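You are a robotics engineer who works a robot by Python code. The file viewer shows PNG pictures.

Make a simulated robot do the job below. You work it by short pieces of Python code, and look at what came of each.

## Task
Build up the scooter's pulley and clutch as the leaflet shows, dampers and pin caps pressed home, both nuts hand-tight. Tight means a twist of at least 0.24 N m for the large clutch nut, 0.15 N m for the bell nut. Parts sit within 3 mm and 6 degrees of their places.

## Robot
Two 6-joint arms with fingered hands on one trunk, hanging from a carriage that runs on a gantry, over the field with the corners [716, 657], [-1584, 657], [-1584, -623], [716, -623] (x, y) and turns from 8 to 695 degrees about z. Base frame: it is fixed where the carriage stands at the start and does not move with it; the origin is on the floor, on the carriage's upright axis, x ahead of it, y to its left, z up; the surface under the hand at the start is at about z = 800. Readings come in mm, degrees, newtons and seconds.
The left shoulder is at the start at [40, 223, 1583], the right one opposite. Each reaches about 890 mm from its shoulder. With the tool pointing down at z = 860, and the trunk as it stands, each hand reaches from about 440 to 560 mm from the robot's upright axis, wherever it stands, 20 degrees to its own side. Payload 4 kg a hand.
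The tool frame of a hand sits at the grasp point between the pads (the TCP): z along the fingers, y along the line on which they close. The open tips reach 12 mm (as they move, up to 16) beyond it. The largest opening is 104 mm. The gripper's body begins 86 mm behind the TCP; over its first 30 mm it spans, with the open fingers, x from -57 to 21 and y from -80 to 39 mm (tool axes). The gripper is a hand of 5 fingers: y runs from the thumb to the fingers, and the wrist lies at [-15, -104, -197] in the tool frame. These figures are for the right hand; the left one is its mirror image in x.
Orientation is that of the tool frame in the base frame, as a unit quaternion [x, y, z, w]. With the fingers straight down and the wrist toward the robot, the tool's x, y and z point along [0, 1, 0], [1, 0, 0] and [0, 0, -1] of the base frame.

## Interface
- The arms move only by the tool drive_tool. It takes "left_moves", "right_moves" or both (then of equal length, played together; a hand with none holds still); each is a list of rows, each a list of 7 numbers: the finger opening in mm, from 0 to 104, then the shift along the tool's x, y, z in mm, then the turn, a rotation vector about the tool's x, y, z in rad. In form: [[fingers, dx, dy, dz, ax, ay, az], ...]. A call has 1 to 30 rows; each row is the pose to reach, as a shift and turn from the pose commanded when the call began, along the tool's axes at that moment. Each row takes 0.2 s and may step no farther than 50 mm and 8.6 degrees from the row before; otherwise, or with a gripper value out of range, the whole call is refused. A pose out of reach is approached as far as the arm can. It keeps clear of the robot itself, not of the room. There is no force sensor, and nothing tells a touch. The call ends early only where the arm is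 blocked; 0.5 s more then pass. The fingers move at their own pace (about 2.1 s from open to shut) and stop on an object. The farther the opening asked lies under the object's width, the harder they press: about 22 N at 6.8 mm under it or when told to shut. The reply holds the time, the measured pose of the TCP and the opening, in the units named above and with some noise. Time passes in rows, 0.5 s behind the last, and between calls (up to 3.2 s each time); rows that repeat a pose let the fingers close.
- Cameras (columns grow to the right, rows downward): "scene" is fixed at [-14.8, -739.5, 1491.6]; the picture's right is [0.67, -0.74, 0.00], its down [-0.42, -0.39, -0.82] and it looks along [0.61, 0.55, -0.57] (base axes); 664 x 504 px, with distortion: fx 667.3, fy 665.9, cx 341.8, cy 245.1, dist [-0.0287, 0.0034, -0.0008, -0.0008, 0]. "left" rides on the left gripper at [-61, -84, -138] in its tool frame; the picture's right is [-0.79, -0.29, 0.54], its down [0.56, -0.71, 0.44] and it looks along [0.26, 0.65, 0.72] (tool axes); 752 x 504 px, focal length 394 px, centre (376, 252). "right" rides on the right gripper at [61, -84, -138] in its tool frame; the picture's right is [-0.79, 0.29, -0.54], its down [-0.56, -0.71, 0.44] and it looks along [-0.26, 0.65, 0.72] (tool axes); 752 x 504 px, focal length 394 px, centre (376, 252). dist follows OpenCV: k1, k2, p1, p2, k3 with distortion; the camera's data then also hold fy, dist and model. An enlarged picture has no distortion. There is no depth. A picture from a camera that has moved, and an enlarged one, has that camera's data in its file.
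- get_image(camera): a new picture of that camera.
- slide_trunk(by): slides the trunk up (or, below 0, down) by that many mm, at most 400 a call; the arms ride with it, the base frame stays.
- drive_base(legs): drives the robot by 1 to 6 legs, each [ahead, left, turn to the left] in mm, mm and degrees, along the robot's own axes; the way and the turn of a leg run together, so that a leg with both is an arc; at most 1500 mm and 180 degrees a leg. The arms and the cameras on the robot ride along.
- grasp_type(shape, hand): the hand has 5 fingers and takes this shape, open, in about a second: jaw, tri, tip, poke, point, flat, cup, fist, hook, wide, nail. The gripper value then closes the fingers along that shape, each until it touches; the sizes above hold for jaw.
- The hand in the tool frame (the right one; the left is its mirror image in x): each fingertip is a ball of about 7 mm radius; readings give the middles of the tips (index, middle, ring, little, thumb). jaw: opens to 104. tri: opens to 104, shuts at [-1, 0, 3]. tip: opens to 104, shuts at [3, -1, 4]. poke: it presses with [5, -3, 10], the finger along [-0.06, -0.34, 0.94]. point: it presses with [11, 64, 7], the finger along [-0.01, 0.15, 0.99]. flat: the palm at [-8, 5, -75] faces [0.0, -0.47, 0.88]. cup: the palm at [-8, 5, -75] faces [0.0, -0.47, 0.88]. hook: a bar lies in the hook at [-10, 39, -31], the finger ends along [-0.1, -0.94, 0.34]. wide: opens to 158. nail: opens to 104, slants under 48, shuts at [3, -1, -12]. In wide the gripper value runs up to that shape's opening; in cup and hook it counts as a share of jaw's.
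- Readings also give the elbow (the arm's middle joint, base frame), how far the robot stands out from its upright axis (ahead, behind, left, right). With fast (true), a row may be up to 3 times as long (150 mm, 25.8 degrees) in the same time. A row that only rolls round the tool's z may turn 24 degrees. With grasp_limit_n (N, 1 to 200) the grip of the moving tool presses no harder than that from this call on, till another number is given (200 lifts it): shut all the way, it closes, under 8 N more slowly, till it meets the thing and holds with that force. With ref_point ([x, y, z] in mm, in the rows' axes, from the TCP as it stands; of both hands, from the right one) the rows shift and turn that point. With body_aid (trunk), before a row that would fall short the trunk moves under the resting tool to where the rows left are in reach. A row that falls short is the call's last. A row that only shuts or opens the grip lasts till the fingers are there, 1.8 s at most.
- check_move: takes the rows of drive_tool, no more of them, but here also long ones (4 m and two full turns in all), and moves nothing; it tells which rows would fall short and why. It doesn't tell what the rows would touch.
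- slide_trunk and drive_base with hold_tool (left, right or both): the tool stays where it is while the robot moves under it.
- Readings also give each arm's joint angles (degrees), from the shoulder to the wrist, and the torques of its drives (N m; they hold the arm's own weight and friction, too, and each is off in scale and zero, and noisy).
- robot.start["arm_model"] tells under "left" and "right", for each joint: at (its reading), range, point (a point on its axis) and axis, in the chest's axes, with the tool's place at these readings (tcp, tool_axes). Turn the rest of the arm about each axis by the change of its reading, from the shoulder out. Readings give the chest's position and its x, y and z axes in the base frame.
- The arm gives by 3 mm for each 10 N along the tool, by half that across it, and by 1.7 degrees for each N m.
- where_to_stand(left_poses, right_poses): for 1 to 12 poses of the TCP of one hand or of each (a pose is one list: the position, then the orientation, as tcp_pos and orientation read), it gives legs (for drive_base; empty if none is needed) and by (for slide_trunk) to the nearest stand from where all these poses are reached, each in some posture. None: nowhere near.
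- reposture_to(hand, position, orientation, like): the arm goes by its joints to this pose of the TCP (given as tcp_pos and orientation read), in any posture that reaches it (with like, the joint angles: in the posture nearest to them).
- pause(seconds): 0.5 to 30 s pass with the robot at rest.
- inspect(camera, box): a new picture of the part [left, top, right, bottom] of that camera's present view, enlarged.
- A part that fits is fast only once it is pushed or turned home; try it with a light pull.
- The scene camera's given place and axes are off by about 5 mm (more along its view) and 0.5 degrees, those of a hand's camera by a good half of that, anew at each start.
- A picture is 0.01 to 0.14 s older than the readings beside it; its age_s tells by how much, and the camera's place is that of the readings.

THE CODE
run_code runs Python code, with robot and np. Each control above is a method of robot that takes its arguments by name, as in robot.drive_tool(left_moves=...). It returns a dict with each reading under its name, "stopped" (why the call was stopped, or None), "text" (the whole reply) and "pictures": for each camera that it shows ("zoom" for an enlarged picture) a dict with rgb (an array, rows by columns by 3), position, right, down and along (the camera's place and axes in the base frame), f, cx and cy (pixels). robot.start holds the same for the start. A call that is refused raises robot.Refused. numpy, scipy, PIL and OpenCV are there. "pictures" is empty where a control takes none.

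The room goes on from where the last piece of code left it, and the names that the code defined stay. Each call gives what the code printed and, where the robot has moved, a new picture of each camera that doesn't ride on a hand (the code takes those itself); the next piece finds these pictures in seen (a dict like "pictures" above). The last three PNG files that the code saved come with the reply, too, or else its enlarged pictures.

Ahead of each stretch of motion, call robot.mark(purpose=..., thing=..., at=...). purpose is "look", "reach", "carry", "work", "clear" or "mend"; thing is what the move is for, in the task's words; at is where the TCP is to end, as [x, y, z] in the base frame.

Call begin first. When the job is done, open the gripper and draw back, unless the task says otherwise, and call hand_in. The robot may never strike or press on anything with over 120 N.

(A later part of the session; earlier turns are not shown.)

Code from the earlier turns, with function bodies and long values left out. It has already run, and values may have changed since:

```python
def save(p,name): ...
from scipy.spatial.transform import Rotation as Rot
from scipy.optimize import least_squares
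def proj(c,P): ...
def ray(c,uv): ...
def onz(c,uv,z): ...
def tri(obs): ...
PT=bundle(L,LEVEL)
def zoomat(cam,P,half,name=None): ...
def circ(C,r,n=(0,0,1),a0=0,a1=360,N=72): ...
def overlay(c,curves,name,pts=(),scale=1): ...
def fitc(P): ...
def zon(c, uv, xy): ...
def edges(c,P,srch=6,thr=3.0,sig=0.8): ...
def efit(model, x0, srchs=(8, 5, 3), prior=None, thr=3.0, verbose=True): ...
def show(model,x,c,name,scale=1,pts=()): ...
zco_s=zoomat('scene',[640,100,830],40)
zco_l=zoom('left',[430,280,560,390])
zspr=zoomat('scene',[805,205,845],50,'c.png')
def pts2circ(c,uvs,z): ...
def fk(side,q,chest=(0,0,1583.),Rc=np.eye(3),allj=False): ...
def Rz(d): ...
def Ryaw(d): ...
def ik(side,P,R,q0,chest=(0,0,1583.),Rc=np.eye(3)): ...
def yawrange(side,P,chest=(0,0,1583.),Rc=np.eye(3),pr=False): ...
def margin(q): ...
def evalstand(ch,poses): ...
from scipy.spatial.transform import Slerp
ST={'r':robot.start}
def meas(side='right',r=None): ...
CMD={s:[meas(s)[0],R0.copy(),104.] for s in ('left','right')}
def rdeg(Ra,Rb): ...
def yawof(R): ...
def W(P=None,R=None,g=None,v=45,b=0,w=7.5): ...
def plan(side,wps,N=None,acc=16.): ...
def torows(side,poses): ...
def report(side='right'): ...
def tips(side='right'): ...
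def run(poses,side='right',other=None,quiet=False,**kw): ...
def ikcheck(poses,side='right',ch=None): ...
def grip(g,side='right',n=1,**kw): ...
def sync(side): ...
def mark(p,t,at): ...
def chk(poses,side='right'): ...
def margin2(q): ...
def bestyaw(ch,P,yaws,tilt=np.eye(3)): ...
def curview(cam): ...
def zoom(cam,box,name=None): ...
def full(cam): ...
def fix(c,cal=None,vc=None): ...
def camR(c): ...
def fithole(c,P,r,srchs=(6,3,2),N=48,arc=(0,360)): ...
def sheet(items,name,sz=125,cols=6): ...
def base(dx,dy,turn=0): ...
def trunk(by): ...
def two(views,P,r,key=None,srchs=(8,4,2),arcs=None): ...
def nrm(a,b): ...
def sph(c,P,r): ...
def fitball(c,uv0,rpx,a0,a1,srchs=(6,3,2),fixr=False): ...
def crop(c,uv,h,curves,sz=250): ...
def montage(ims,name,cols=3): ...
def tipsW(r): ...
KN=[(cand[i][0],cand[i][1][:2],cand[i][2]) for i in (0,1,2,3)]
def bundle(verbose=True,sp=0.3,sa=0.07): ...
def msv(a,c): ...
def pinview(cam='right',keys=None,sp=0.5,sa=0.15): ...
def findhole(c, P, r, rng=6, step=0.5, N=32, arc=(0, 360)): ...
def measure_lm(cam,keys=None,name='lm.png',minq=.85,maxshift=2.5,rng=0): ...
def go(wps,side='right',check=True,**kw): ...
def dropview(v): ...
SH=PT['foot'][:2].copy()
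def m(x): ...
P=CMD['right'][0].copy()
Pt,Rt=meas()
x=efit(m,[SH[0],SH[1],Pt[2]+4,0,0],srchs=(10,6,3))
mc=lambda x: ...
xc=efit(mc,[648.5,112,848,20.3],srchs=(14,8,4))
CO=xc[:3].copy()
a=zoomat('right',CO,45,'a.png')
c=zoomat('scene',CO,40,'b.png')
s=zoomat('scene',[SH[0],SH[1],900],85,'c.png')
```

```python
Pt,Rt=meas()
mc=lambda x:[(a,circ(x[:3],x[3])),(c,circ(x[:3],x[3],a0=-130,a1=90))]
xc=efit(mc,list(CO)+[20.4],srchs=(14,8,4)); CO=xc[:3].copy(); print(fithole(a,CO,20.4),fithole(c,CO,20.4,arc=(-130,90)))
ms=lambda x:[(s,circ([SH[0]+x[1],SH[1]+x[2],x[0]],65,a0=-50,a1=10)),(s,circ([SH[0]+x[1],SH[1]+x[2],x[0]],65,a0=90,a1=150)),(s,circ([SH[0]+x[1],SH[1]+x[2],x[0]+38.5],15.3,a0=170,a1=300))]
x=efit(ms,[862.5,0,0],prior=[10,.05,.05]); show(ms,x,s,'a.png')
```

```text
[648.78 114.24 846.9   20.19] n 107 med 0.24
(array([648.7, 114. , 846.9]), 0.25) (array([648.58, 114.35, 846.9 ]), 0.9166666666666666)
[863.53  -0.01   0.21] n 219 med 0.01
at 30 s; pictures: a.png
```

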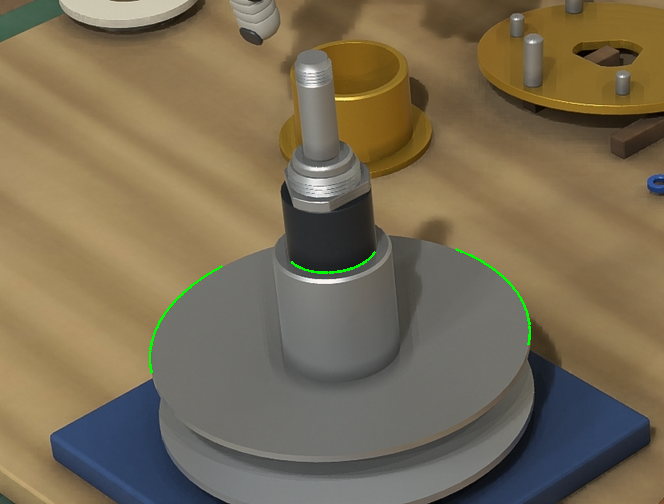

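```python
import inspect as _i
_plan_src=None
def plan(side,wps,N=None,acc=16.,soft=3.):
    P0,Rr,g0=CMD[side]; Ps=[np.array(P0,float)];Rs=[Rr];gs=[g0];vs=[];bs=[0];ws=[]
    for w in wps:
        Ps.append(Ps[-1] if w['P'] is None else np.array(w['P'],float)); Rs.append(Rs[-1] if w['R'] is None else w['R']); gs.append(gs[-1] if w['g'] is None else w['g']); vs.append(w['v']); bs.append(w['b']); ws.append(w['w'])
    n=len(vs); Ps=np.array(Ps); u=np.linspace(0,n,200*n+1); k=np.minimum(u.astype(int),n-1); f=u-k
    P=Ps[k]+(Ps[k+1]-Ps[k])*f[:,None]; Ln=np.linalg.norm(np.diff(Ps,axis=0),axis=1)
    for i in range(1,n):
        if bs[i]>0 and Ln[i-1]>1e-6 and Ln[i]>1e-6:
            a=min(bs[i]/Ln[i-1],.5); b=min(bs[i]/Ln[i],.5); A=Ps[i]+(Ps[i-1]-Ps[i])*a; B=Ps[i]+(Ps[i+1]-Ps[i])*b
            m=(u>=i-a)&(u<=i+b); t=np.where(u[m]<i,(u[m]-(i-a))/a*.5,.5+(u[m]-i)/b*.5)[:,None]
            P[m]=(1-t)**2*A+2*t*(1-t)*Ps[i]+t*t*B
    sl=Slerp(np.arange(n+1),Rot.from_matrix(np.array(Rs))); RR=sl(u); G=np.interp(u,np.arange(n+1),gs)
    dP=np.linalg.norm(np.diff(P,axis=0),axis=1); dA=np.degrees((RR[1:]*RR[:-1].inv()).magnitude()); dG=np.abs(np.diff(G))
    ds=np.maximum(np.maximum(dP,dA*5),dG*.5)+1e-9; kk=k[:-1]
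    tmin=np.maximum(np.maximum(dP/np.array(vs)[kk],dA/np.array(ws)[kk]),dG/11.)+1e-12; vm=ds/tmin
    v=np.r_[0,np.minimum(vm[:-1],vm[1:]),0]
    for i in range(1,n):
        if bs[i]==0 and Ln[i-1]>1 and Ln[i]>1:
            cs=((Ps[i]-Ps[i-1])@(Ps[i+1]-Ps[i]))/Ln[i-1]/Ln[i]
            if cs<.8: v[200*i]=min(v[200*i],2.)
    rem=np.r_[np.cumsum(ds[::-1])[::-1],0]
    for i in range(len(ds)): v[i+1]=min(v[i+1],np.sqrt(v[i]**2+2*acc*ds[i]))
    for i in range(len(ds)-1,-1,-1): v[i]=min(v[i],np.sqrt(v[i+1]**2+2*min(acc,soft+rem[i]*.4)*ds[i]))
    T=np.r_[0,np.cumsum(2*ds/(v[1:]+v[:-1]+1e-12))]
    N=max(N or 0,int(np.ceil(T[-1]-1e-6)),1); uu=np.interp(np.arange(1,N+1)/N*T[-1],T,u); uu[-1]=n
    return [(np.array([np.interp(x,u,P[:,j]) for j in range(3)]),sl(x).as_matrix(),float(np.interp(x,u,G))) for x in uu]
CMD['right'][0]=CMD['right'][0]+np.array([1.,0,0])
G=np.array([CO[0]-.3,CO[1]+.8,844.5])
go([W([G[0],G[1],870],g=62,v=20),W(G,v=14)])
a=zoomat('right',CO,45,'a.png'); c=zoomat('scene',CO,40,'b.png'); print(fithole(c,CO,20.4,arc=(-130,-20)))
```

```text
right t 31.0 tcp [647.9 115.4 845.2] err [-0.58  0.36  0.7 ] rot err [-0.    0.16 -0.16] yaw -0.2 w 62.1 stopped None
(array([648.63, 114.36, 846.9 ]), 0.9791666666666666)
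at 31 s; pictures: scene, a.png, b.png
```

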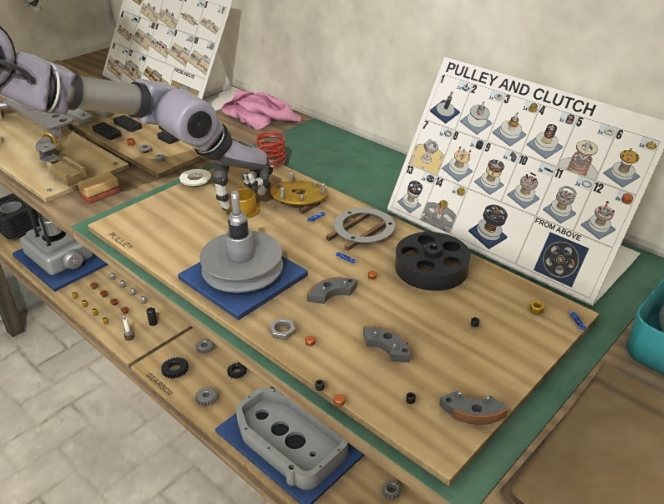

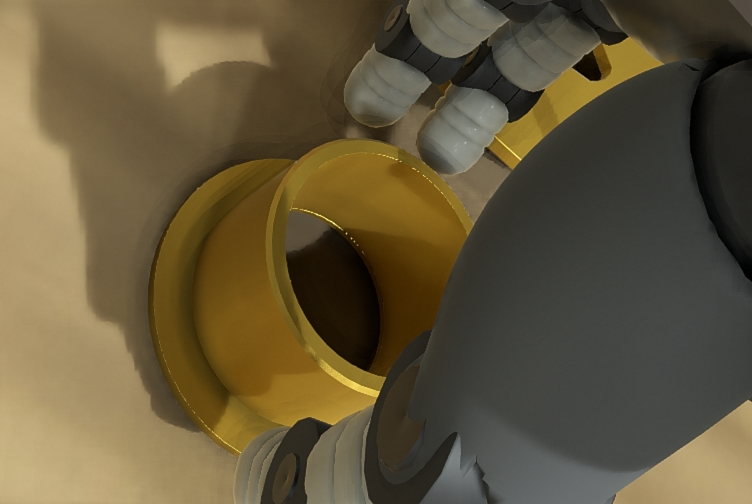

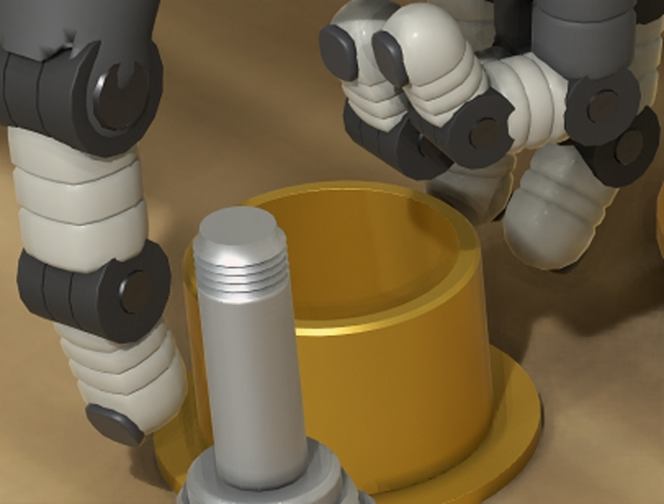

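```python
TW=tipsW(ST['r']); ims=[]
for cam,i,a0,a1 in [(c,1,70,220),(a,0,50,220),(a,1,50,220)]:
    D=np.linalg.norm(TW[i]-fix(cam)['position']); x,C=fitball(cam,proj(fix(cam),TW[i]),7*cam['f']/D,a0,a1,srchs=(8,4,2))
    print(x,x[2]*D/cam['f'],(x[:2]-proj(fix(cam),TW[i]))*D/cam['f']); ims.append(crop(cam,x,x[2]*2,[C])); KN.append((cam,x[:2],TW[i]))
montage(ims,'c.png')
grip(36,grasp_limit_n=15); print(tips())
assert ST['r']['right_grip_width']>38.5
mark('carry','collar',[SH[0],SH[1],903])
T=np.r_[SH+[-0.3,1.0],0]
go([W([G[0],G[1],890],v=25,b=25),W([T[0]+45,T[1]+52,1022],Ryaw(-14),b=40),W([T[0],T[1],1020],Ryaw(-20),b=10,v=25),W([T[0],T[1],939],v=22)])
Pt,Rt=meas(); a=zoomat('right',Pt-[0,0,15],50,'a.png'); c=zoomat('scene',Pt-[0,0,25],45,'b.png')
```

```text
[546.74 225.25  43.59] 7.137447163873095 [0.11 0.24]
[376.88  93.51  33.58] 6.884155045385671 [0.71 1.72]
[449.59 141.02  32.87] 6.933316081336095 [1.01 0.45]
right t 32.3 tcp [647.7 115.7 845.1] err [-0.78  0.66  0.6 ] rot err [-0.08  0.24 -0.16] yaw -0.2 w 40.4 stopped None
[[  8.   27.2   4.3]
 [ -9.7  27.9   2.9]
 [-25.4  -6.7 -61.1]
 [-42.  -10.  -65.9]
 [  0.  -27.2   2.8]]
right t 35.9 tcp [508.5 -43.9 936.9] err [-1.62 -0.3  -2.1 ] rot err [ 0.03  0.16 -0.04] yaw -20.0 w 39.4 stopped None
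at 36 s; pictures: scene, c.png, a.png, b.png
```

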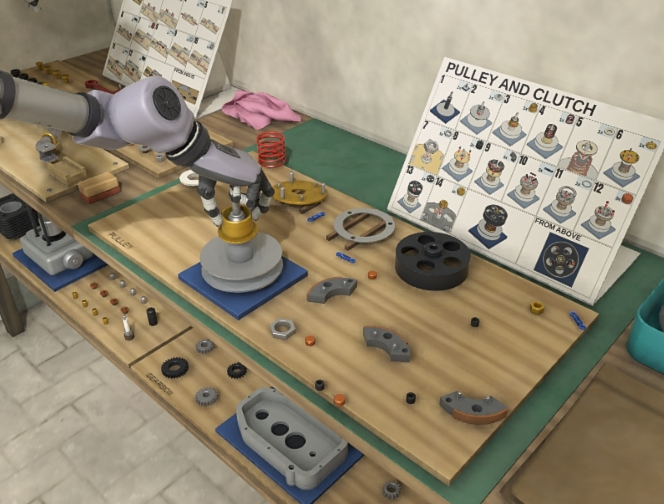

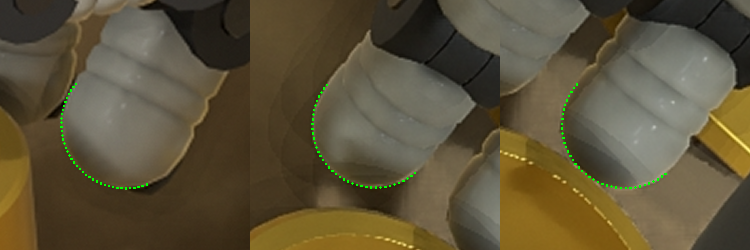

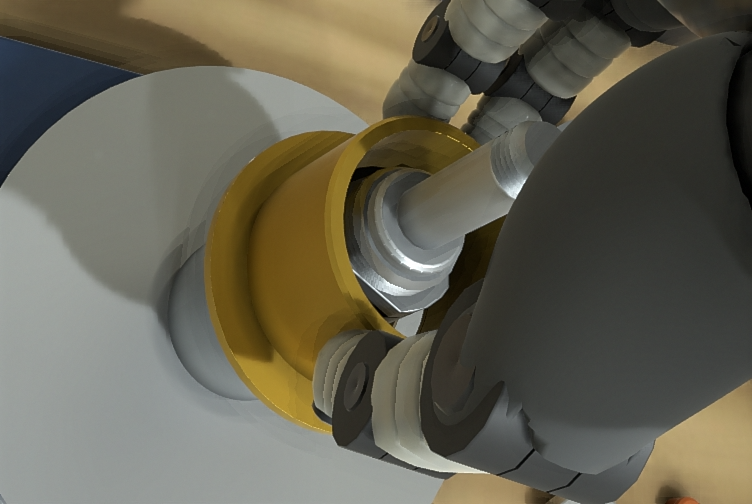

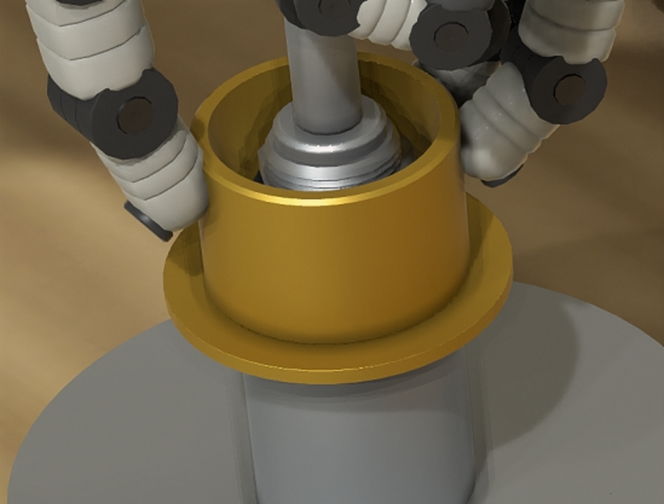

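```python
print(measure_lm('right',name=None,maxshift=4,rng=3,minq=.95)); pinview()
def m(x):
    n=nrm(x[3],x[4]); C=x[:3]
    return [(c,circ(C,20.3,n,a0=110,a1=350)),(c,circ(C-x[5]*n,x[6],n,a0=-40,a1=-10)),(c,circ(C-x[5]*n,x[6],n,a0=125,a1=150)),(a,circ(C,20.3,n,a0=20,a1=130)),(a,circ(C-x[5]*n,x[6],n,a0=30,a1=150))]
x=efit(m,[Pt[0],Pt[1]-1,Pt[2]+2,0,0,29.5,30.5],srchs=(14,8,4),thr=2); show(m,x,a,'a.png'); show(m,x,c,'b.png'); n=nrm(x[3],x[4]); print('bottom',x[:3]-32*n,SH)
```

```text
{'ringA': [-0.7, 1.0], 'ringB': [-0.6, 1.1], 'ringC': [-0.6, 1.0], 'sp1a': [-0.7, 1.0], 'sp1b': [-0.8, 1.0], 'sp2a': [-0.5, 1.0]}
view r16 6 [ 0.43 -0.66  0.07 -0.   -0.03 -0.06] rms 0.035990745287320186
[508.96 -44.81 938.5    0.99   0.81  28.25  30.99] n 345 med 0.45
bottom [508.4  -45.26 906.51] [510.42 -44.6 ]
at 36 s; pictures: a.png, b.png
```

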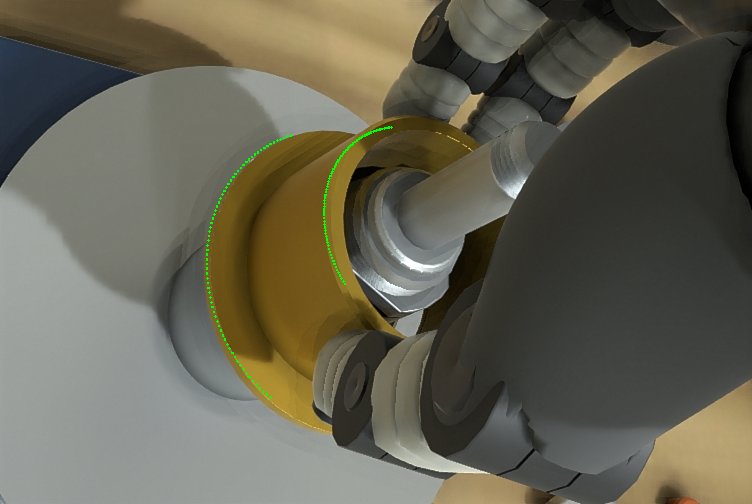

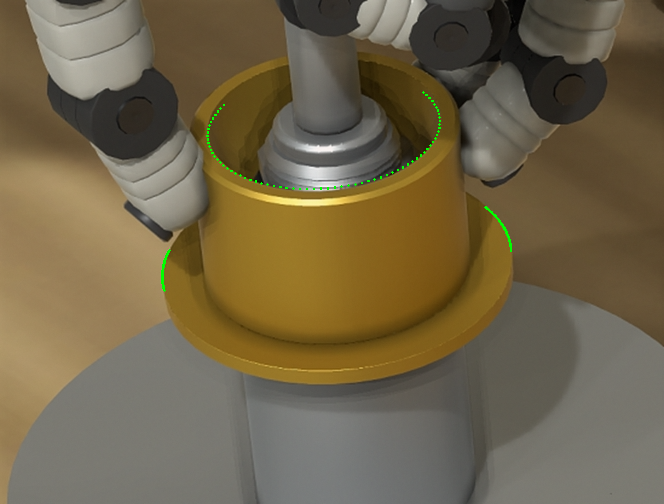

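```python
def score(model,x,thr=2):
    tot=0;n=0
    for c_,P in model(x):
        q,nn,ok=edges(c_,P,2.5,thr); e=np.abs(((proj(fix(c_),P)-q)*nn).sum(1)); tot+=(ok*np.exp(-.5*(e/.6)**2)).sum(); n+=len(e)
    return tot/n
def mfit(model,x0,spread,n=16,srchs=(8,4,2),thr=2,prior=None,seed=0):
    rs=np.random.RandomState(seed); out=[]
    for i in range(n):
        xi=np.array(x0,float)+(rs.uniform(-1,1,len(x0))*np.array(spread) if i else 0)
        try: x=efit(model,xi,srchs=srchs,thr=thr,verbose=False,prior=prior)
        except Exception as e: continue
        out.append((score(model,x,thr),x))
    out.sort(key=lambda a:-a[0])
    for s_,x in out[:3]: print('  score %.2f'%s_,x)
    return out[0][1]
def m(x):
    n=nrm(x[3],x[4]); C=x[:3]
    return [(c,circ(C,20.3,n,a0=110,a1=350)),(c,circ(C-29.5*n,30.7,n,a0=-40,a1=-10,N=20)),(c,circ(C-29.5*n,30.7,n,a0=125,a1=150,N=20)),(a,circ(C,20.3,n,a0=20,a1=130)),(a,circ(C-29.5*n,30.7,n,a0=30,a1=150))]
x=mfit(m,[510,-45,938,0,0],[2,2,2,1.5,1.5],n=24); show(m,x,a,'a.png'); show(m,x,c,'b.png'); n=nrm(x[3],x[4]); print('bottom',x[:3]-32*n,SH)
```

```text
score 0.61 [507.58 -46.75 940.98  -1.19  -2.32]
  score 0.51 [509.36 -44.36 938.86  -0.69  -1.69]
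  score 0.51 [509.36 -44.36 938.85  -0.68  -1.69]
bottom [508.25 -45.46 909.01] [510.42 -44.6 ]
at 36 s; pictures: a.png, b.png
```

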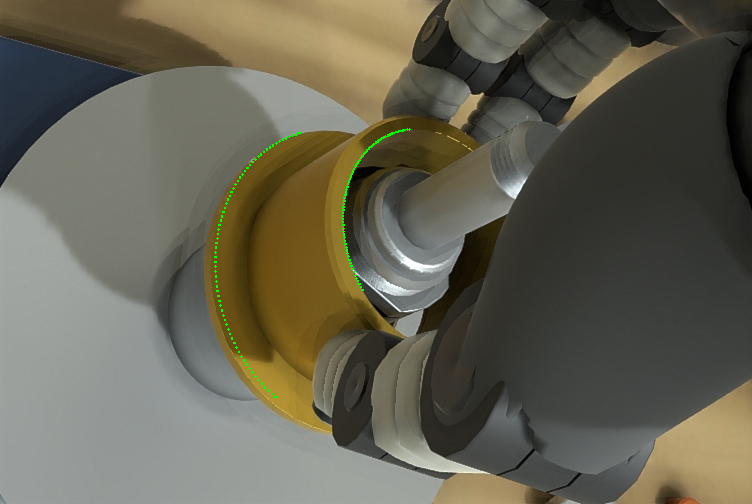

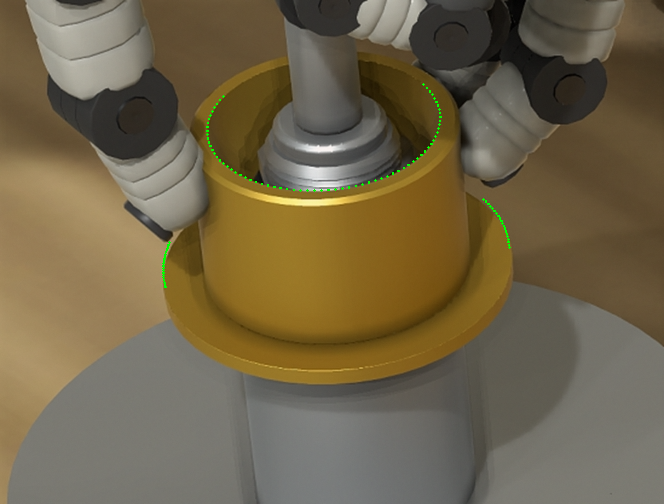

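```python
def m(x):
    n=nrm(x[3],x[4]); C=x[:3]
    return [(c,circ(C,20.3,n,a0=110,a1=350)),(c,circ(C-x[5]*n,x[6],n,a0=165,a1=305)),(a,circ(C,20.3,n,a0=20,a1=130)),(a,circ(C-x[5]*n,x[6],n,a0=70,a1=160))]
x=mfit(m,[508,-46.5,940,-1,-2,32,31],[1,1,1,1,1,.5,.5],n=24); show(m,x,a,'a.png'); show(m,x,c,'b.png'); n=nrm(x[3],x[4]); print('bottom',x[:3]-32*n,SH)
```

```text
score 0.91 [507.56 -46.75 940.98  -1.05  -2.36  33.78  31.18]
  score 0.91 [507.55 -46.75 940.98  -1.05  -2.36  33.75  31.19]
  score 0.91 [507.55 -46.75 940.98  -1.04  -2.37  33.77  31.18]
bottom [508.14 -45.43 909.02] [510.42 -44.6 ]
at 36 s; pictures: a.png, b.png
```

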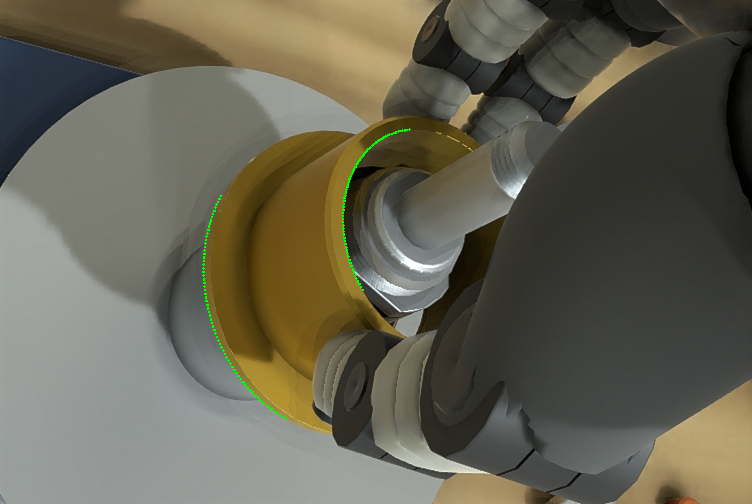

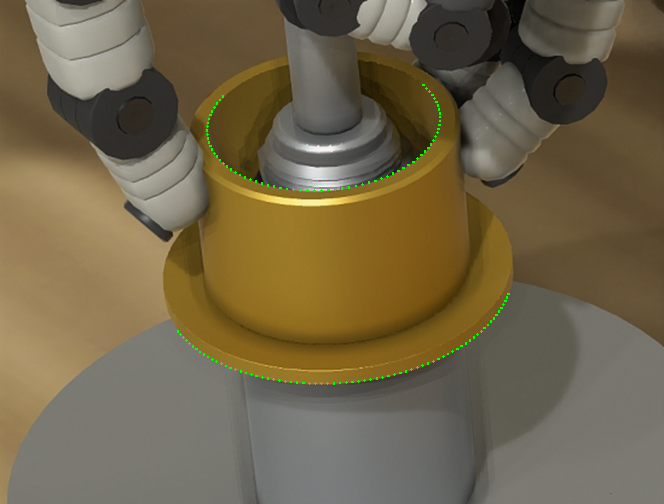

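```python
def align(n,to=(0,0,1.)):
    n=np.asarray(n,float); to=np.asarray(to,float); ax=np.cross(n,to); s=np.linalg.norm(ax)
    return np.eye(3) if s<1e-9 else Rot.from_rotvec(ax/s*np.arctan2(s,n@to)).as_matrix()
def corr(C,Cs,dR=np.eye(3)):
    # new commanded pose that takes the held point C to Cs, turning by dR about it
    Pm,Rm=meas(); Pn=np.asarray(Cs,float)+dR@(Pm-np.asarray(C,float))
    return CMD['right'][0]+(Pn-Pm),dR@CMD['right'][1]
def look(P,ha,hc,names=('a.png','b.png'),lm=True):
    if lm:
        g=measure_lm('right',name=None,maxshift=4,rng=3,minq=.93)
        if len(g)>=2: pinview()
        else: print('view not pinned',g)
    return zoomat('right',P,ha,names[0]),zoomat('scene',P,hc,names[1])
P,R=corr(x[:3]-33.6*n,np.r_[SH,904.5],align(n))
go([W(P,R,v=3)])
Pt,Rt=meas(); a,c=look(Pt-[0,0,20],50,45)
x=mfit(m,[SH[0],SH[1],938,0,0,33.6,31.2],[1,1,1,1,1,.1,.1],n=10); show(m,x,a,'a.png'); show(m,x,c,'b.png'); n=nrm(x[3],x[4]); print('bottom',x[:3]-33.6*n,SH)
```

```text
right t 36.9 tcp [510.3 -40.2 935.5] err [-2.61  1.42 -0.49] rot err [-0.11 -0.12 -0.04] yaw -20.0 w 39.4 stopped None
view r17 6 [ 0.88  0.58  0.62  0.04 -0.14  0.09] rms 0.042831690848871694
  score 0.87 [510.35 -44.56 938.86  -0.23   0.08  33.65  31.23]
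  score 0.87 [510.35 -44.56 938.87  -0.23   0.08  33.66  31.23]
  score 0.87 [510.35 -44.56 938.87  -0.23   0.07  33.66  31.23]
bottom [510.49 -44.61 905.26] [510.42 -44.6 ]
at 37 s; pictures: scene, a.png, b.png
```

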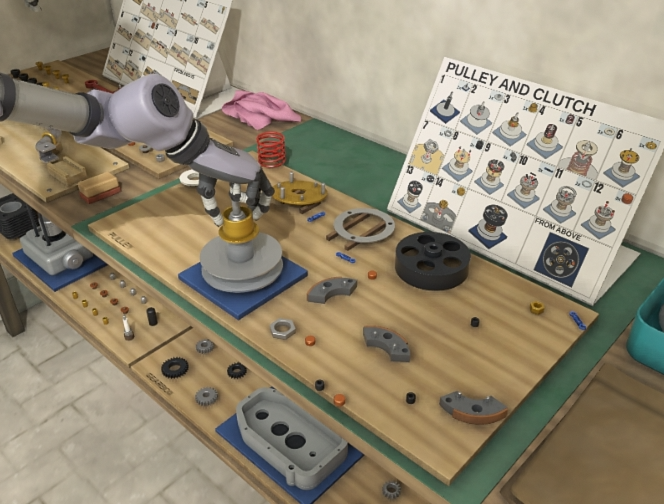

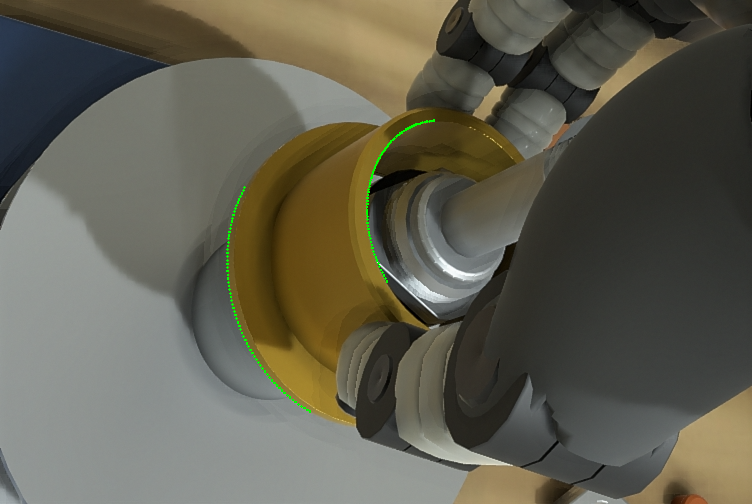

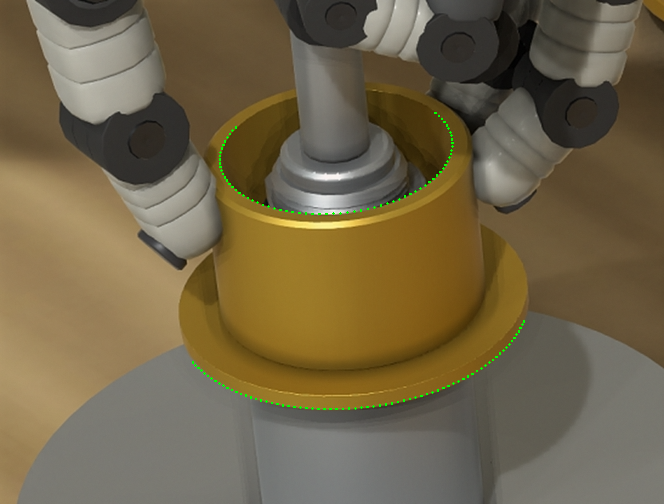

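```python
P=CMD['right'][0].copy()
go([W(P-[0,0,8],v=3.5),W(P-[0,0,34],v=9)])
Pt,Rt=meas(); a,c=look(Pt-[0,0,20],50,45)
x=mfit(m,[SH[0],SH[1],905,0,0,33.6,31.2],[1,1,1,1,1,.1,.1],n=6)
```

```text
right t 38.7 tcp [511.7 -40.5 901.5] err [-1.21  1.12 -0.49] rot err [ 0.05 -0.14  0.05] yaw -20.0 w 39.2 stopped None
view r18 6 [ 0.96  0.47  0.96  0.1  -0.15  0.03] rms 0.03854983250633365
  score 0.87 [510.18 -44.04 904.78   0.25   1.1   33.84  31.16]
  score 0.87 [510.17 -44.04 904.78   0.24   1.11  33.83  31.17]
  score 0.86 [510.17 -44.04 904.77   0.24   1.1   33.83  31.16]
at 39 s; pictures: scene, a.png, b.png
```

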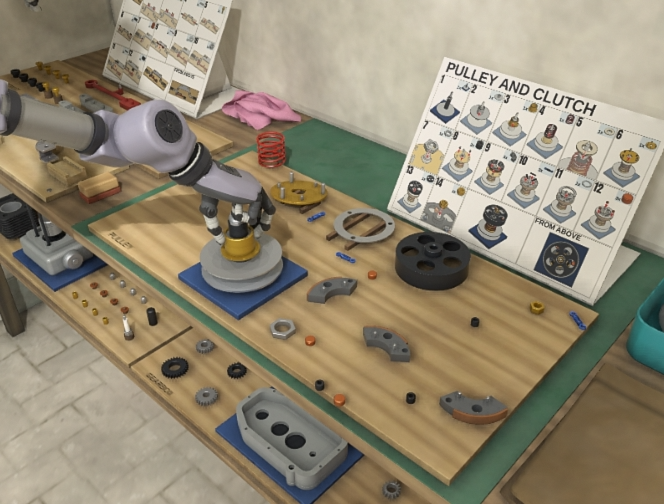

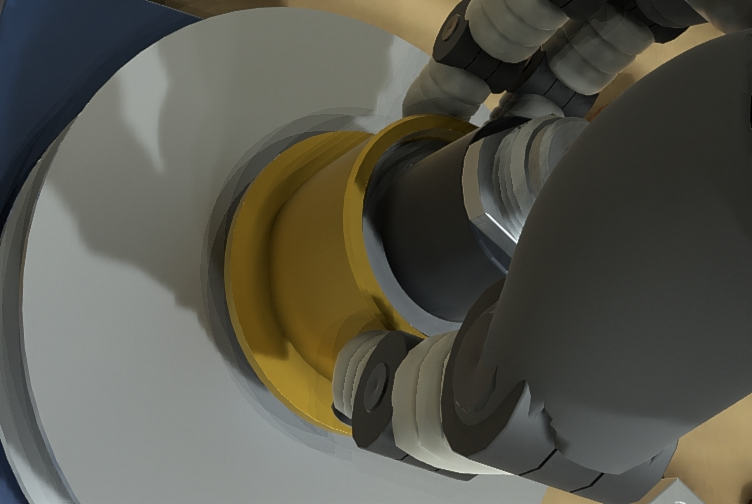

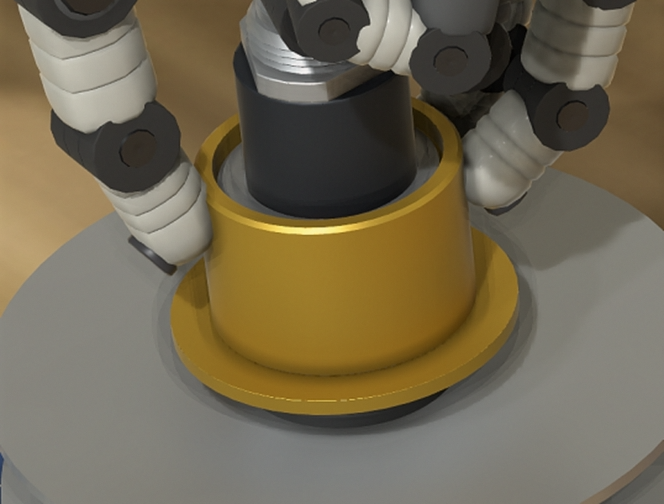

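```python
for z in (866,868,870,872): print(z,pts2circ(zspr,[(193,125),(487,118),(340,49),(330,200)],z))
print(pts2circ(zspr,[(210,360),(497,335),(340,424),(270,414),(440,404)],816.5))
SP=np.array([812,212.5,869])
mark('clear','collar',[P[0],P[1],1000])
grip(54)
CMD['right'][0]=CMD['right'][0]+np.array([-0.7,1.0,0])
P=CMD['right'][0].copy()
mark('reach','spring',[SP[0],SP[1],862])
go([W([P[0],P[1],940],g=62,v=20),W([P[0],P[1],1004],g=64,b=18,v=35),W([SP[0]-90,SP[1]-75,975],Ryaw(-6),g=80,b=80),W([SP[0],SP[1],905],Ryaw(0),g=82,v=35)])
a,c=look(SP-[0,0,25],55,50); s=zoomat('scene',[SH[0],SH[1],900],60,'c.png'); print(ST['r']['right_joint angles'])
```

```text
866 (array([816.39, 218.2 ]), np.float64(31.666135543914677))
868 (array([813.71, 215.11]), np.float64(31.56431946952022))
870 (array([811.03, 212.03]), np.float64(31.462503395111412))
872 (array([808.35, 208.95]), np.float64(31.360687320700748))
(array([813.39, 214.95]), np.float64(29.419554620387512))
right t 40.0 tcp [511.7 -40.5 901.4] err [-1.21  1.12 -0.59] rot err [-0.05 -0.21 -0.04] yaw -20.0 w 53.5 stopped None
right t 44.1 tcp [811.8 212.  905. ] err [-0.2 -0.5  0. ] rot err [ 0.16  0.   -0.32] yaw -0.3 w 82.0 stopped None
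view not pinned {}
[18.8, -4.1, 0.0, 52.4, -7.0, -34.3, 4.8]
at 44 s; pictures: scene, a.png, b.png, c.png
```

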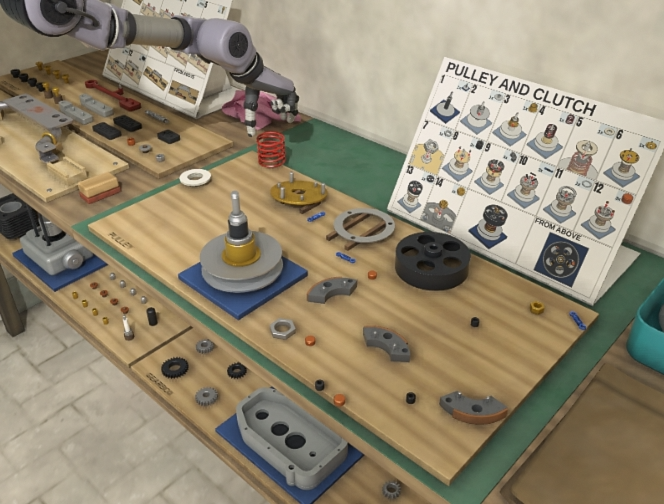

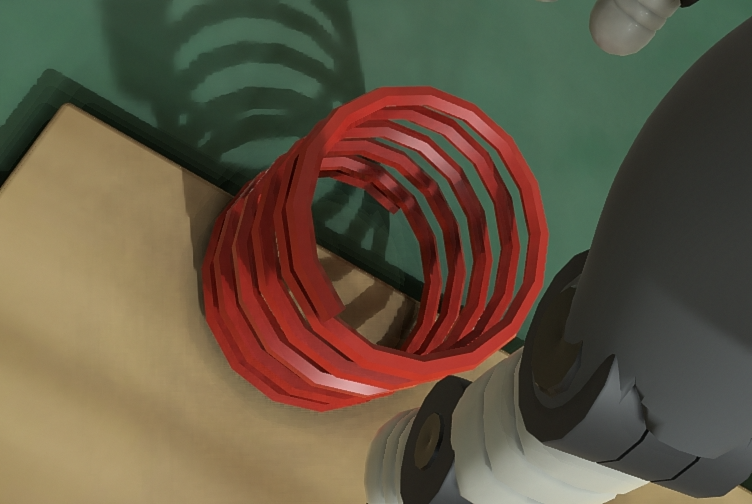

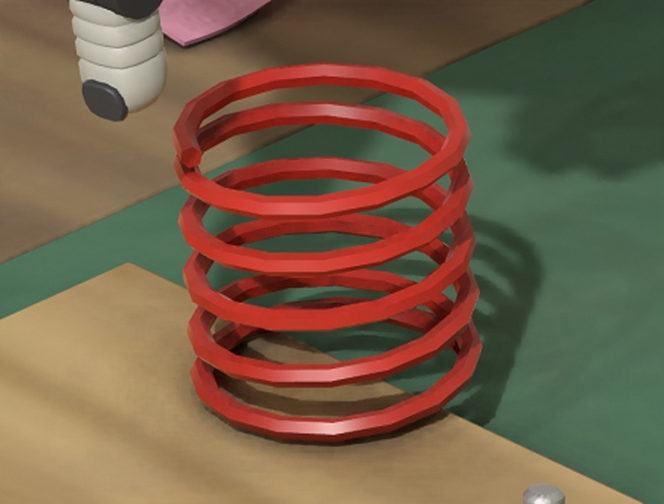

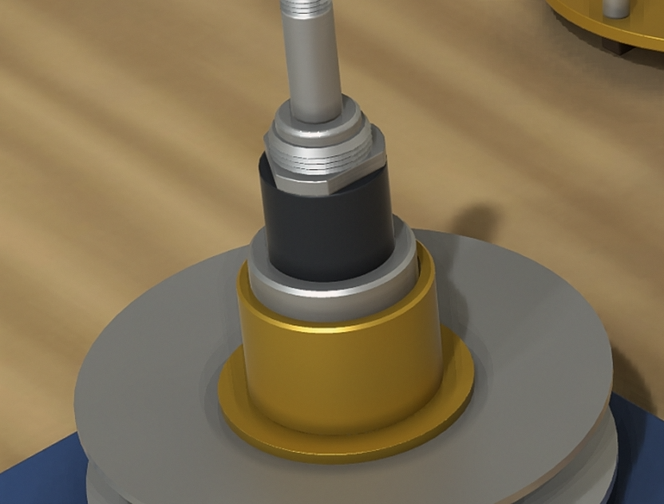

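```python
ca,cs_=fix(a),fix(c)
def raydist_fit(obs,x0,wire=2.1):
    # obs: (cam,uv,side) silhouette points of a torus; x=(cx,cy,z,R)
    def res(x):
        C=circ(x[:3],x[3],N=720); o=[]
        for cc,uv in obs:
            d=ray(cc,uv); o.append(np.linalg.norm(np.cross(C-cc['position'],d),axis=1).min()-wire)
        return o
    s=least_squares(res,x0); print(s.x,np.round(s.fun,1)); return s.x
top=[(ca,p) for p in [(400,86),(480,110),(535,180),(548,245),(525,330),(470,370),(283,215),(318,130)]]+[(cs_,p) for p in [(330,64),(440,88),(470,130),(173,135),(220,85),(320,215),(420,195)]]
xt=raydist_fit(top,[812,213,868,28])
bot=[(ca,p) for p in [(203,280),(215,340),(260,392),(320,411)]]+[(cs_,p) for p in [(190,380),(240,425),(330,440),(430,413),(482,352)]]
xb=raydist_fit(bot,[812,213,818,27])
```

```text
[811.42 213.03 869.24  27.13] [-0.2 -0.2 -0.4 -0.5  0.1 -0.4  0.2 -0.6  0.7  0.6  0.2 -0.1  0.7  0.5  0.7]
[811.62 213.3  819.73  27.27] [-0.2  0.1 -0.  -0.1 -0.   0.2  0.5 -0.7  0.2]
at 44 s; pictures: none, as the robot has not moved
```

```python
G=np.array([811.3,213.6,865.5])
go([W([G[0],G[1],888],g=76,v=14),W(G,g=74,v=12)])
a,c=look(G-[0,0,15],55,50,lm=False)
```

```text
right t 45.6 tcp [811.1 212.3 864.5] err [-0.2 -1.3 -1. ] rot err [ 0.16  0.   -0.32] yaw -0.3 w 75.7 stopped None
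at 46 s; pictures: scene, a.png, b.png
```

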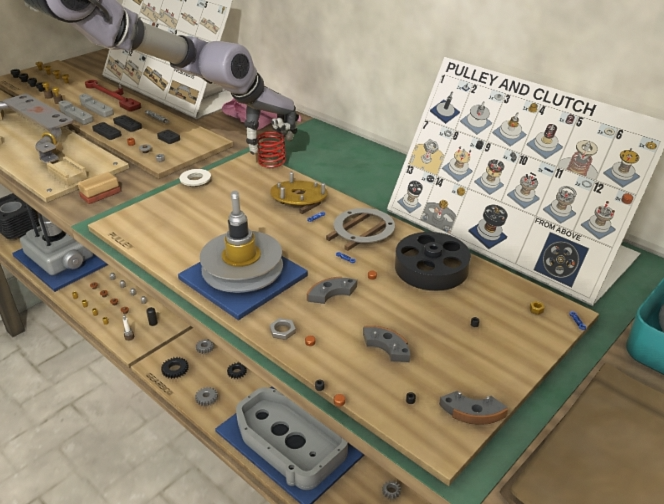

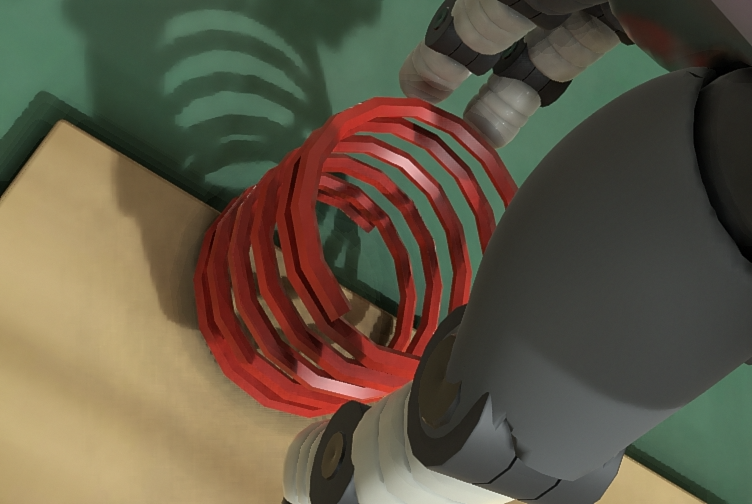

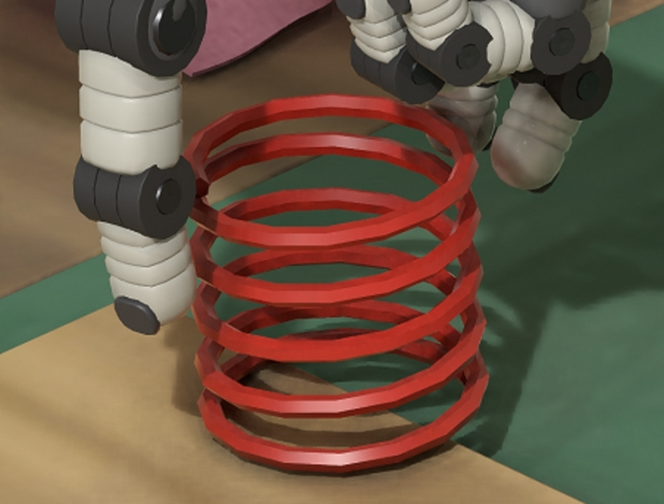

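```python
grip(46,grasp_limit_n=12); print(tips())
assert ST['r']['right_grip_width']>48.5
mark('carry','spring',[SH[0],SH[1],917])
T=np.r_[SH+[0,0.5],0]
go([W([G[0],G[1],905],v=25,b=25),W([T[0]+70,T[1]+62,1038],Ryaw(-20),b=60),W([T[0],T[1],1036],Ryaw(-25),b=8,v=25),W([T[0],T[1],952],v=22)])
Pt,Rt=meas(); a,c=look(Pt-[0,0,25],55,50)
```

```text
right t 47.1 tcp [811.2 212.5 864.6] err [-0.1 -1.1 -0.9] rot err [ 0.16 -0.16 -0.32] yaw -0.3 w 50.4 stopped None
[[  7.8  31.6   4.5]
 [ -9.9  31.1   3.8]
 [-25.5  -7.3 -60.8]
 [-42.1 -10.3 -66.1]
 [  0.3 -34.9   2.8]]
right t 51.6 tcp [508.9 -43.7 950.1] err [-1.52  0.4  -1.9 ] rot err [-0.22  0.13  0.09] yaw -24.9 w 49.7 stopped None
view r23 6 [ 0.06 -0.16  0.19  0.05 -0.01 -0.02] rms 0.03770716770867244
at 52 s; pictures: scene, a.png, b.png
```

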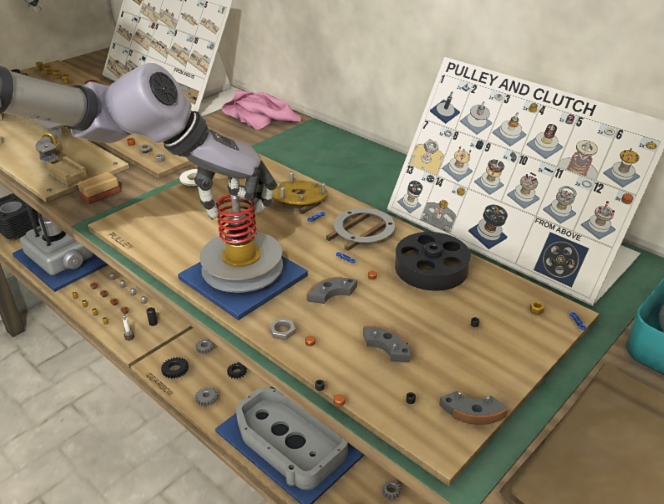

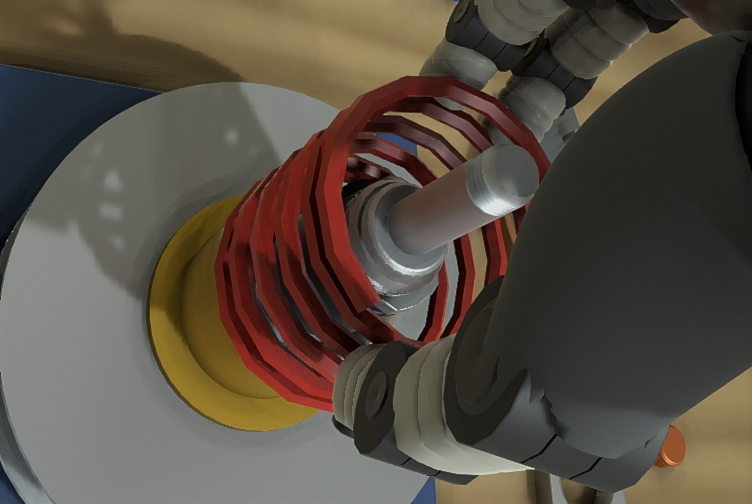

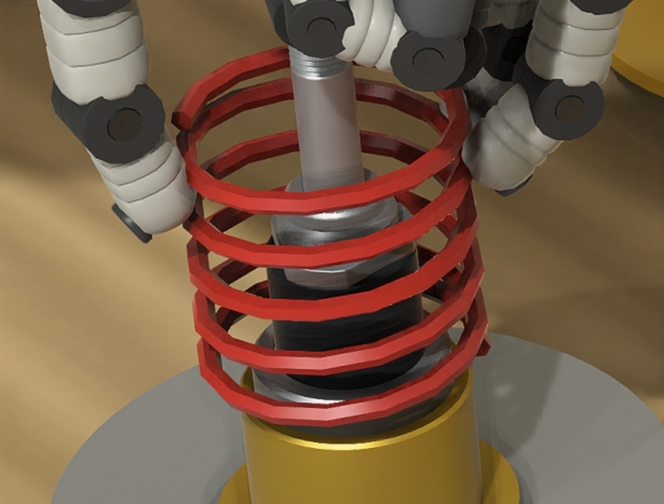

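```python
ca,cs_=fix(a),fix(c)
top=[(ca,p) for p in [(420,75),(480,90),(530,130),(313,195),(335,125),(375,88)]]+[(cs_,p) for p in [(470,120),(172,118),(230,63),(320,215),(420,190)]]
xt=raydist_fit(top,[508,-45,955,27.2])
bot=[(ca,p) for p in [(214,265),(225,330),(260,378),(310,406)]]+[(cs_,p) for p in [(197,360),(235,408),(320,427),(420,403),(487,320)]]
xb=raydist_fit(bot,[508,-45,905,27.2])
```

```text
[508.18 -44.68 954.91  27.62] [ 0.1  0.   0.1  0.1 -0.1 -0.1 -0.4 -0.4  0.5  0.1  0.4]
[508.71 -44.01 904.79  27.08] [ 0.   0.  -0.2 -0.  -0.2  0.4  0.3 -0.6  0.2]
at 52 s; pictures: none, as the robot has not moved
```

```python
n=xt[:3]-xb[:3]; n/=np.linalg.norm(n)
P,R=corr(xb[:3],np.r_[SH,xb[2]-2],align(n)); P=P-[0.3,0,0]
go([W(P,R,v=2.5),W(P-[0,0,8],v=4),W(P-[0,0,29],v=9),W(P-[0,0,34],v=3)])
Pt,Rt=meas(); a,c=look(Pt-[0,0,25],55,50)
```

```text
right t 53.7 tcp [512.3 -43.6 915.7] err [-0.01  0.48 -0.29] rot err [0.02 0.14 0.09] yaw -24.9 w 49.7 stopped None
view r24 8 [ 0.85  0.27  0.12  0.04 -0.05  0.09] rms 0.04700262498919129
at 54 s; pictures: scene, a.png, b.png
```

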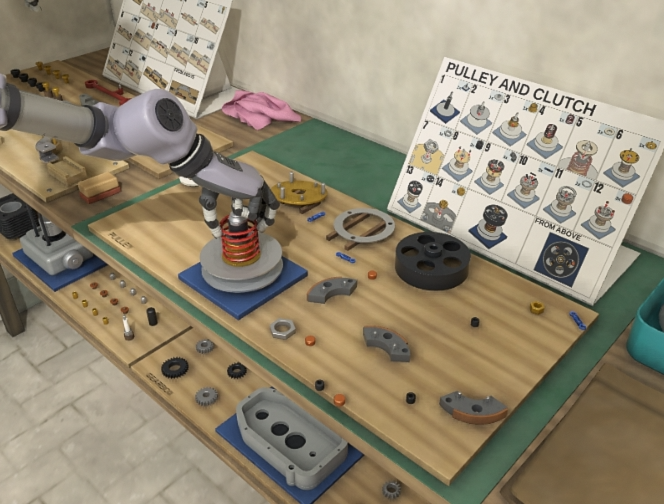

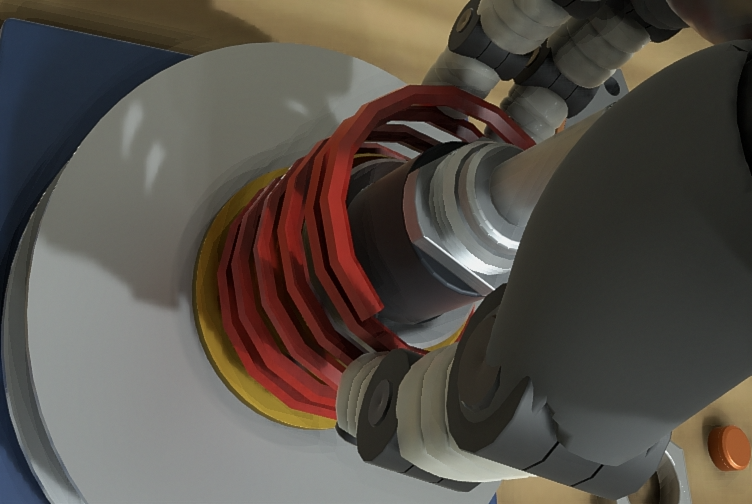

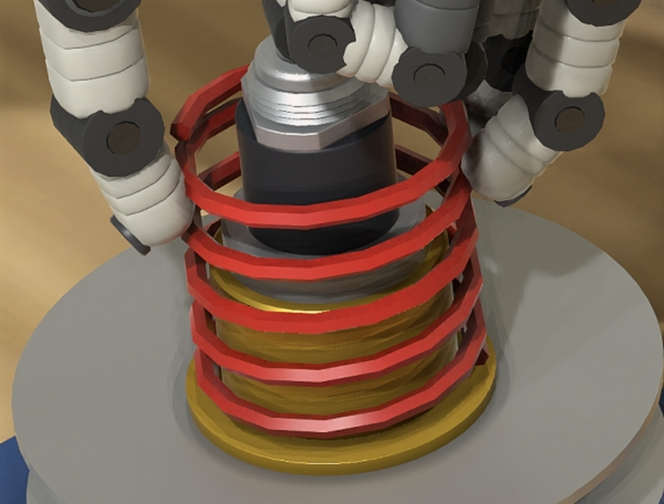

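```python
mark('clear','spring',[P[0],P[1],1000])
grip(64)
P=CMD['right'][0].copy(); WA=PT['washer'].copy(); print(WA)
mark('reach','washer',[WA[0],WA[1],827])
go([W([P[0],P[1],945],g=70,v=18),W([P[0],P[1],1004],g=72,b=18,v=35),W([WA[0]-35,WA[1]-80,960],Ryaw(-5),g=80,b=80),W([WA[0],WA[1],865],Ryaw(0),g=80,v=35)])
a,c=look(WA,50,40); s=zoomat('scene',[SH[0],SH[1],900],60,'c.png'); print(ST['r']['right_joint angles'])
m=lambda x:[(a,circ(x[:3],15.3)),(c,circ(x[:3],15.3)),(a,circ(x[:3],x[3],a0=-40,a1=40)),(c,circ(x[:3],x[3],a0=-20,a1=120))]
x=mfit(m,list(WA)+[31],[1,1,1,.3],n=5); WA=x[:3].copy()
```

```text
right t 55.2 tcp [512.2 -43.6 916.1] err [-0.11  0.48  0.11] rot err [-0.08  0.08 -0.07] yaw -25.1 w 64.2 stopped None
[653.22 267.89 825.12]
right hand would fall short: row 15, 16, 17 (row 15: the arm would meet the robot's body; short by 10.0 mm and 0.0 degrees; the last pose is in reach with the trunk moved by 50.0 mm; with body_aid the robot looks for a place from which the rows are in reach)
Traceback (most recent call last):
  File "code67", line 6, in <module>
    go([W([P[0],P[1],945],g=70,v=18),W([P[0],P[1],1004],g=72,b=18,v=35),W([WA[0]-35,WA[1]-80,960],Ryaw(-5),g=80,b=80),W([WA[0],WA[1],865],Ryaw(0),g=80,v=35)])
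    ~~^^^^^^^^^^^^^^^^^^^^^^^^^^^^^^^^^^^^^^^^^^^^^^^^^^^^^^^^^^^^^^^^^^^^^^^^^^^^^^^^^^^^^^^^^^^^^^^^^^^^^^^^^^^^^^^^^^^^^^^^^^^^^^^^^^^^^^^^^^^^^^^^^^^^^^^^
  File "code48", line 6, in go
    if 'every row' not in t: print(t); raise Exception('out of reach')
                                       ^^^^^^^^^^^^^^^^^^^^^^^^^^^^^^^
Exception: out of reach
at 55 s; pictures: scene
```

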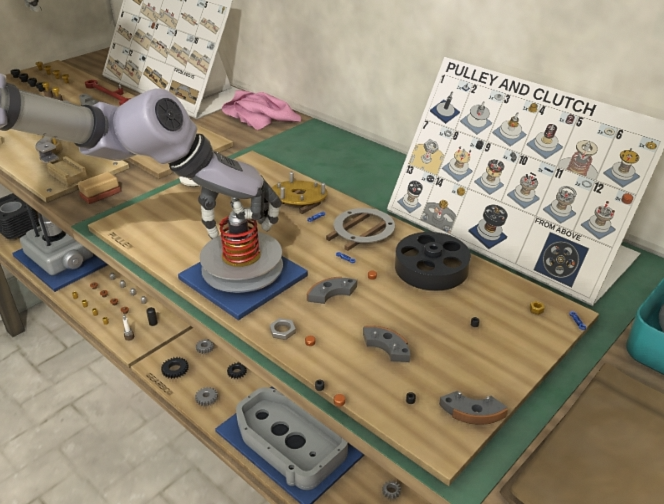

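```python
for yw in (10,20,30):
    ps=plan('right',[W([P[0],P[1],945],g=70,v=18),W([P[0],P[1],1004],g=72,b=18,v=35),W([WA[0]-35,WA[1]-80,960],Ryaw(yw*.7),g=80,b=80),W([WA[0],WA[1],865],Ryaw(yw),g=80,v=35),W([WA[0],WA[1],826])])
    print(yw,len(ps),ikcheck(ps),chk(ps))
```

```text
10 19 ([33, 31, 28, 23, 28, 33, 29, 22, 15, 11, 6, 4, 2, 1, 1, 2, 2, 2, 2], array([ -3.01,  -8.79,   0.  ,  65.25,  -1.8 , -25.92, -11.97])) every row is in reach
20 19 ([33, 31, 28, 23, 28, 33, 31, 24, 18, 13, 9, 6, 4, 4, 4, 4, 4, 4, 4], array([ -2.16,  -6.63,   0.  ,  67.46,  12.77, -31.28, -31.22])) every row is in reach
30 20 ([33, 31, 28, 24, 26, 31, 33, 29, 23, 19, 15, 11, 8, 7, 6, 6, 6, 6, 7, 7], array([ -0.71,  -4.42,   0.  ,  67.91,  23.35, -37.08, -46.29])) every row is in reach
at 55 s; pictures: scene
```

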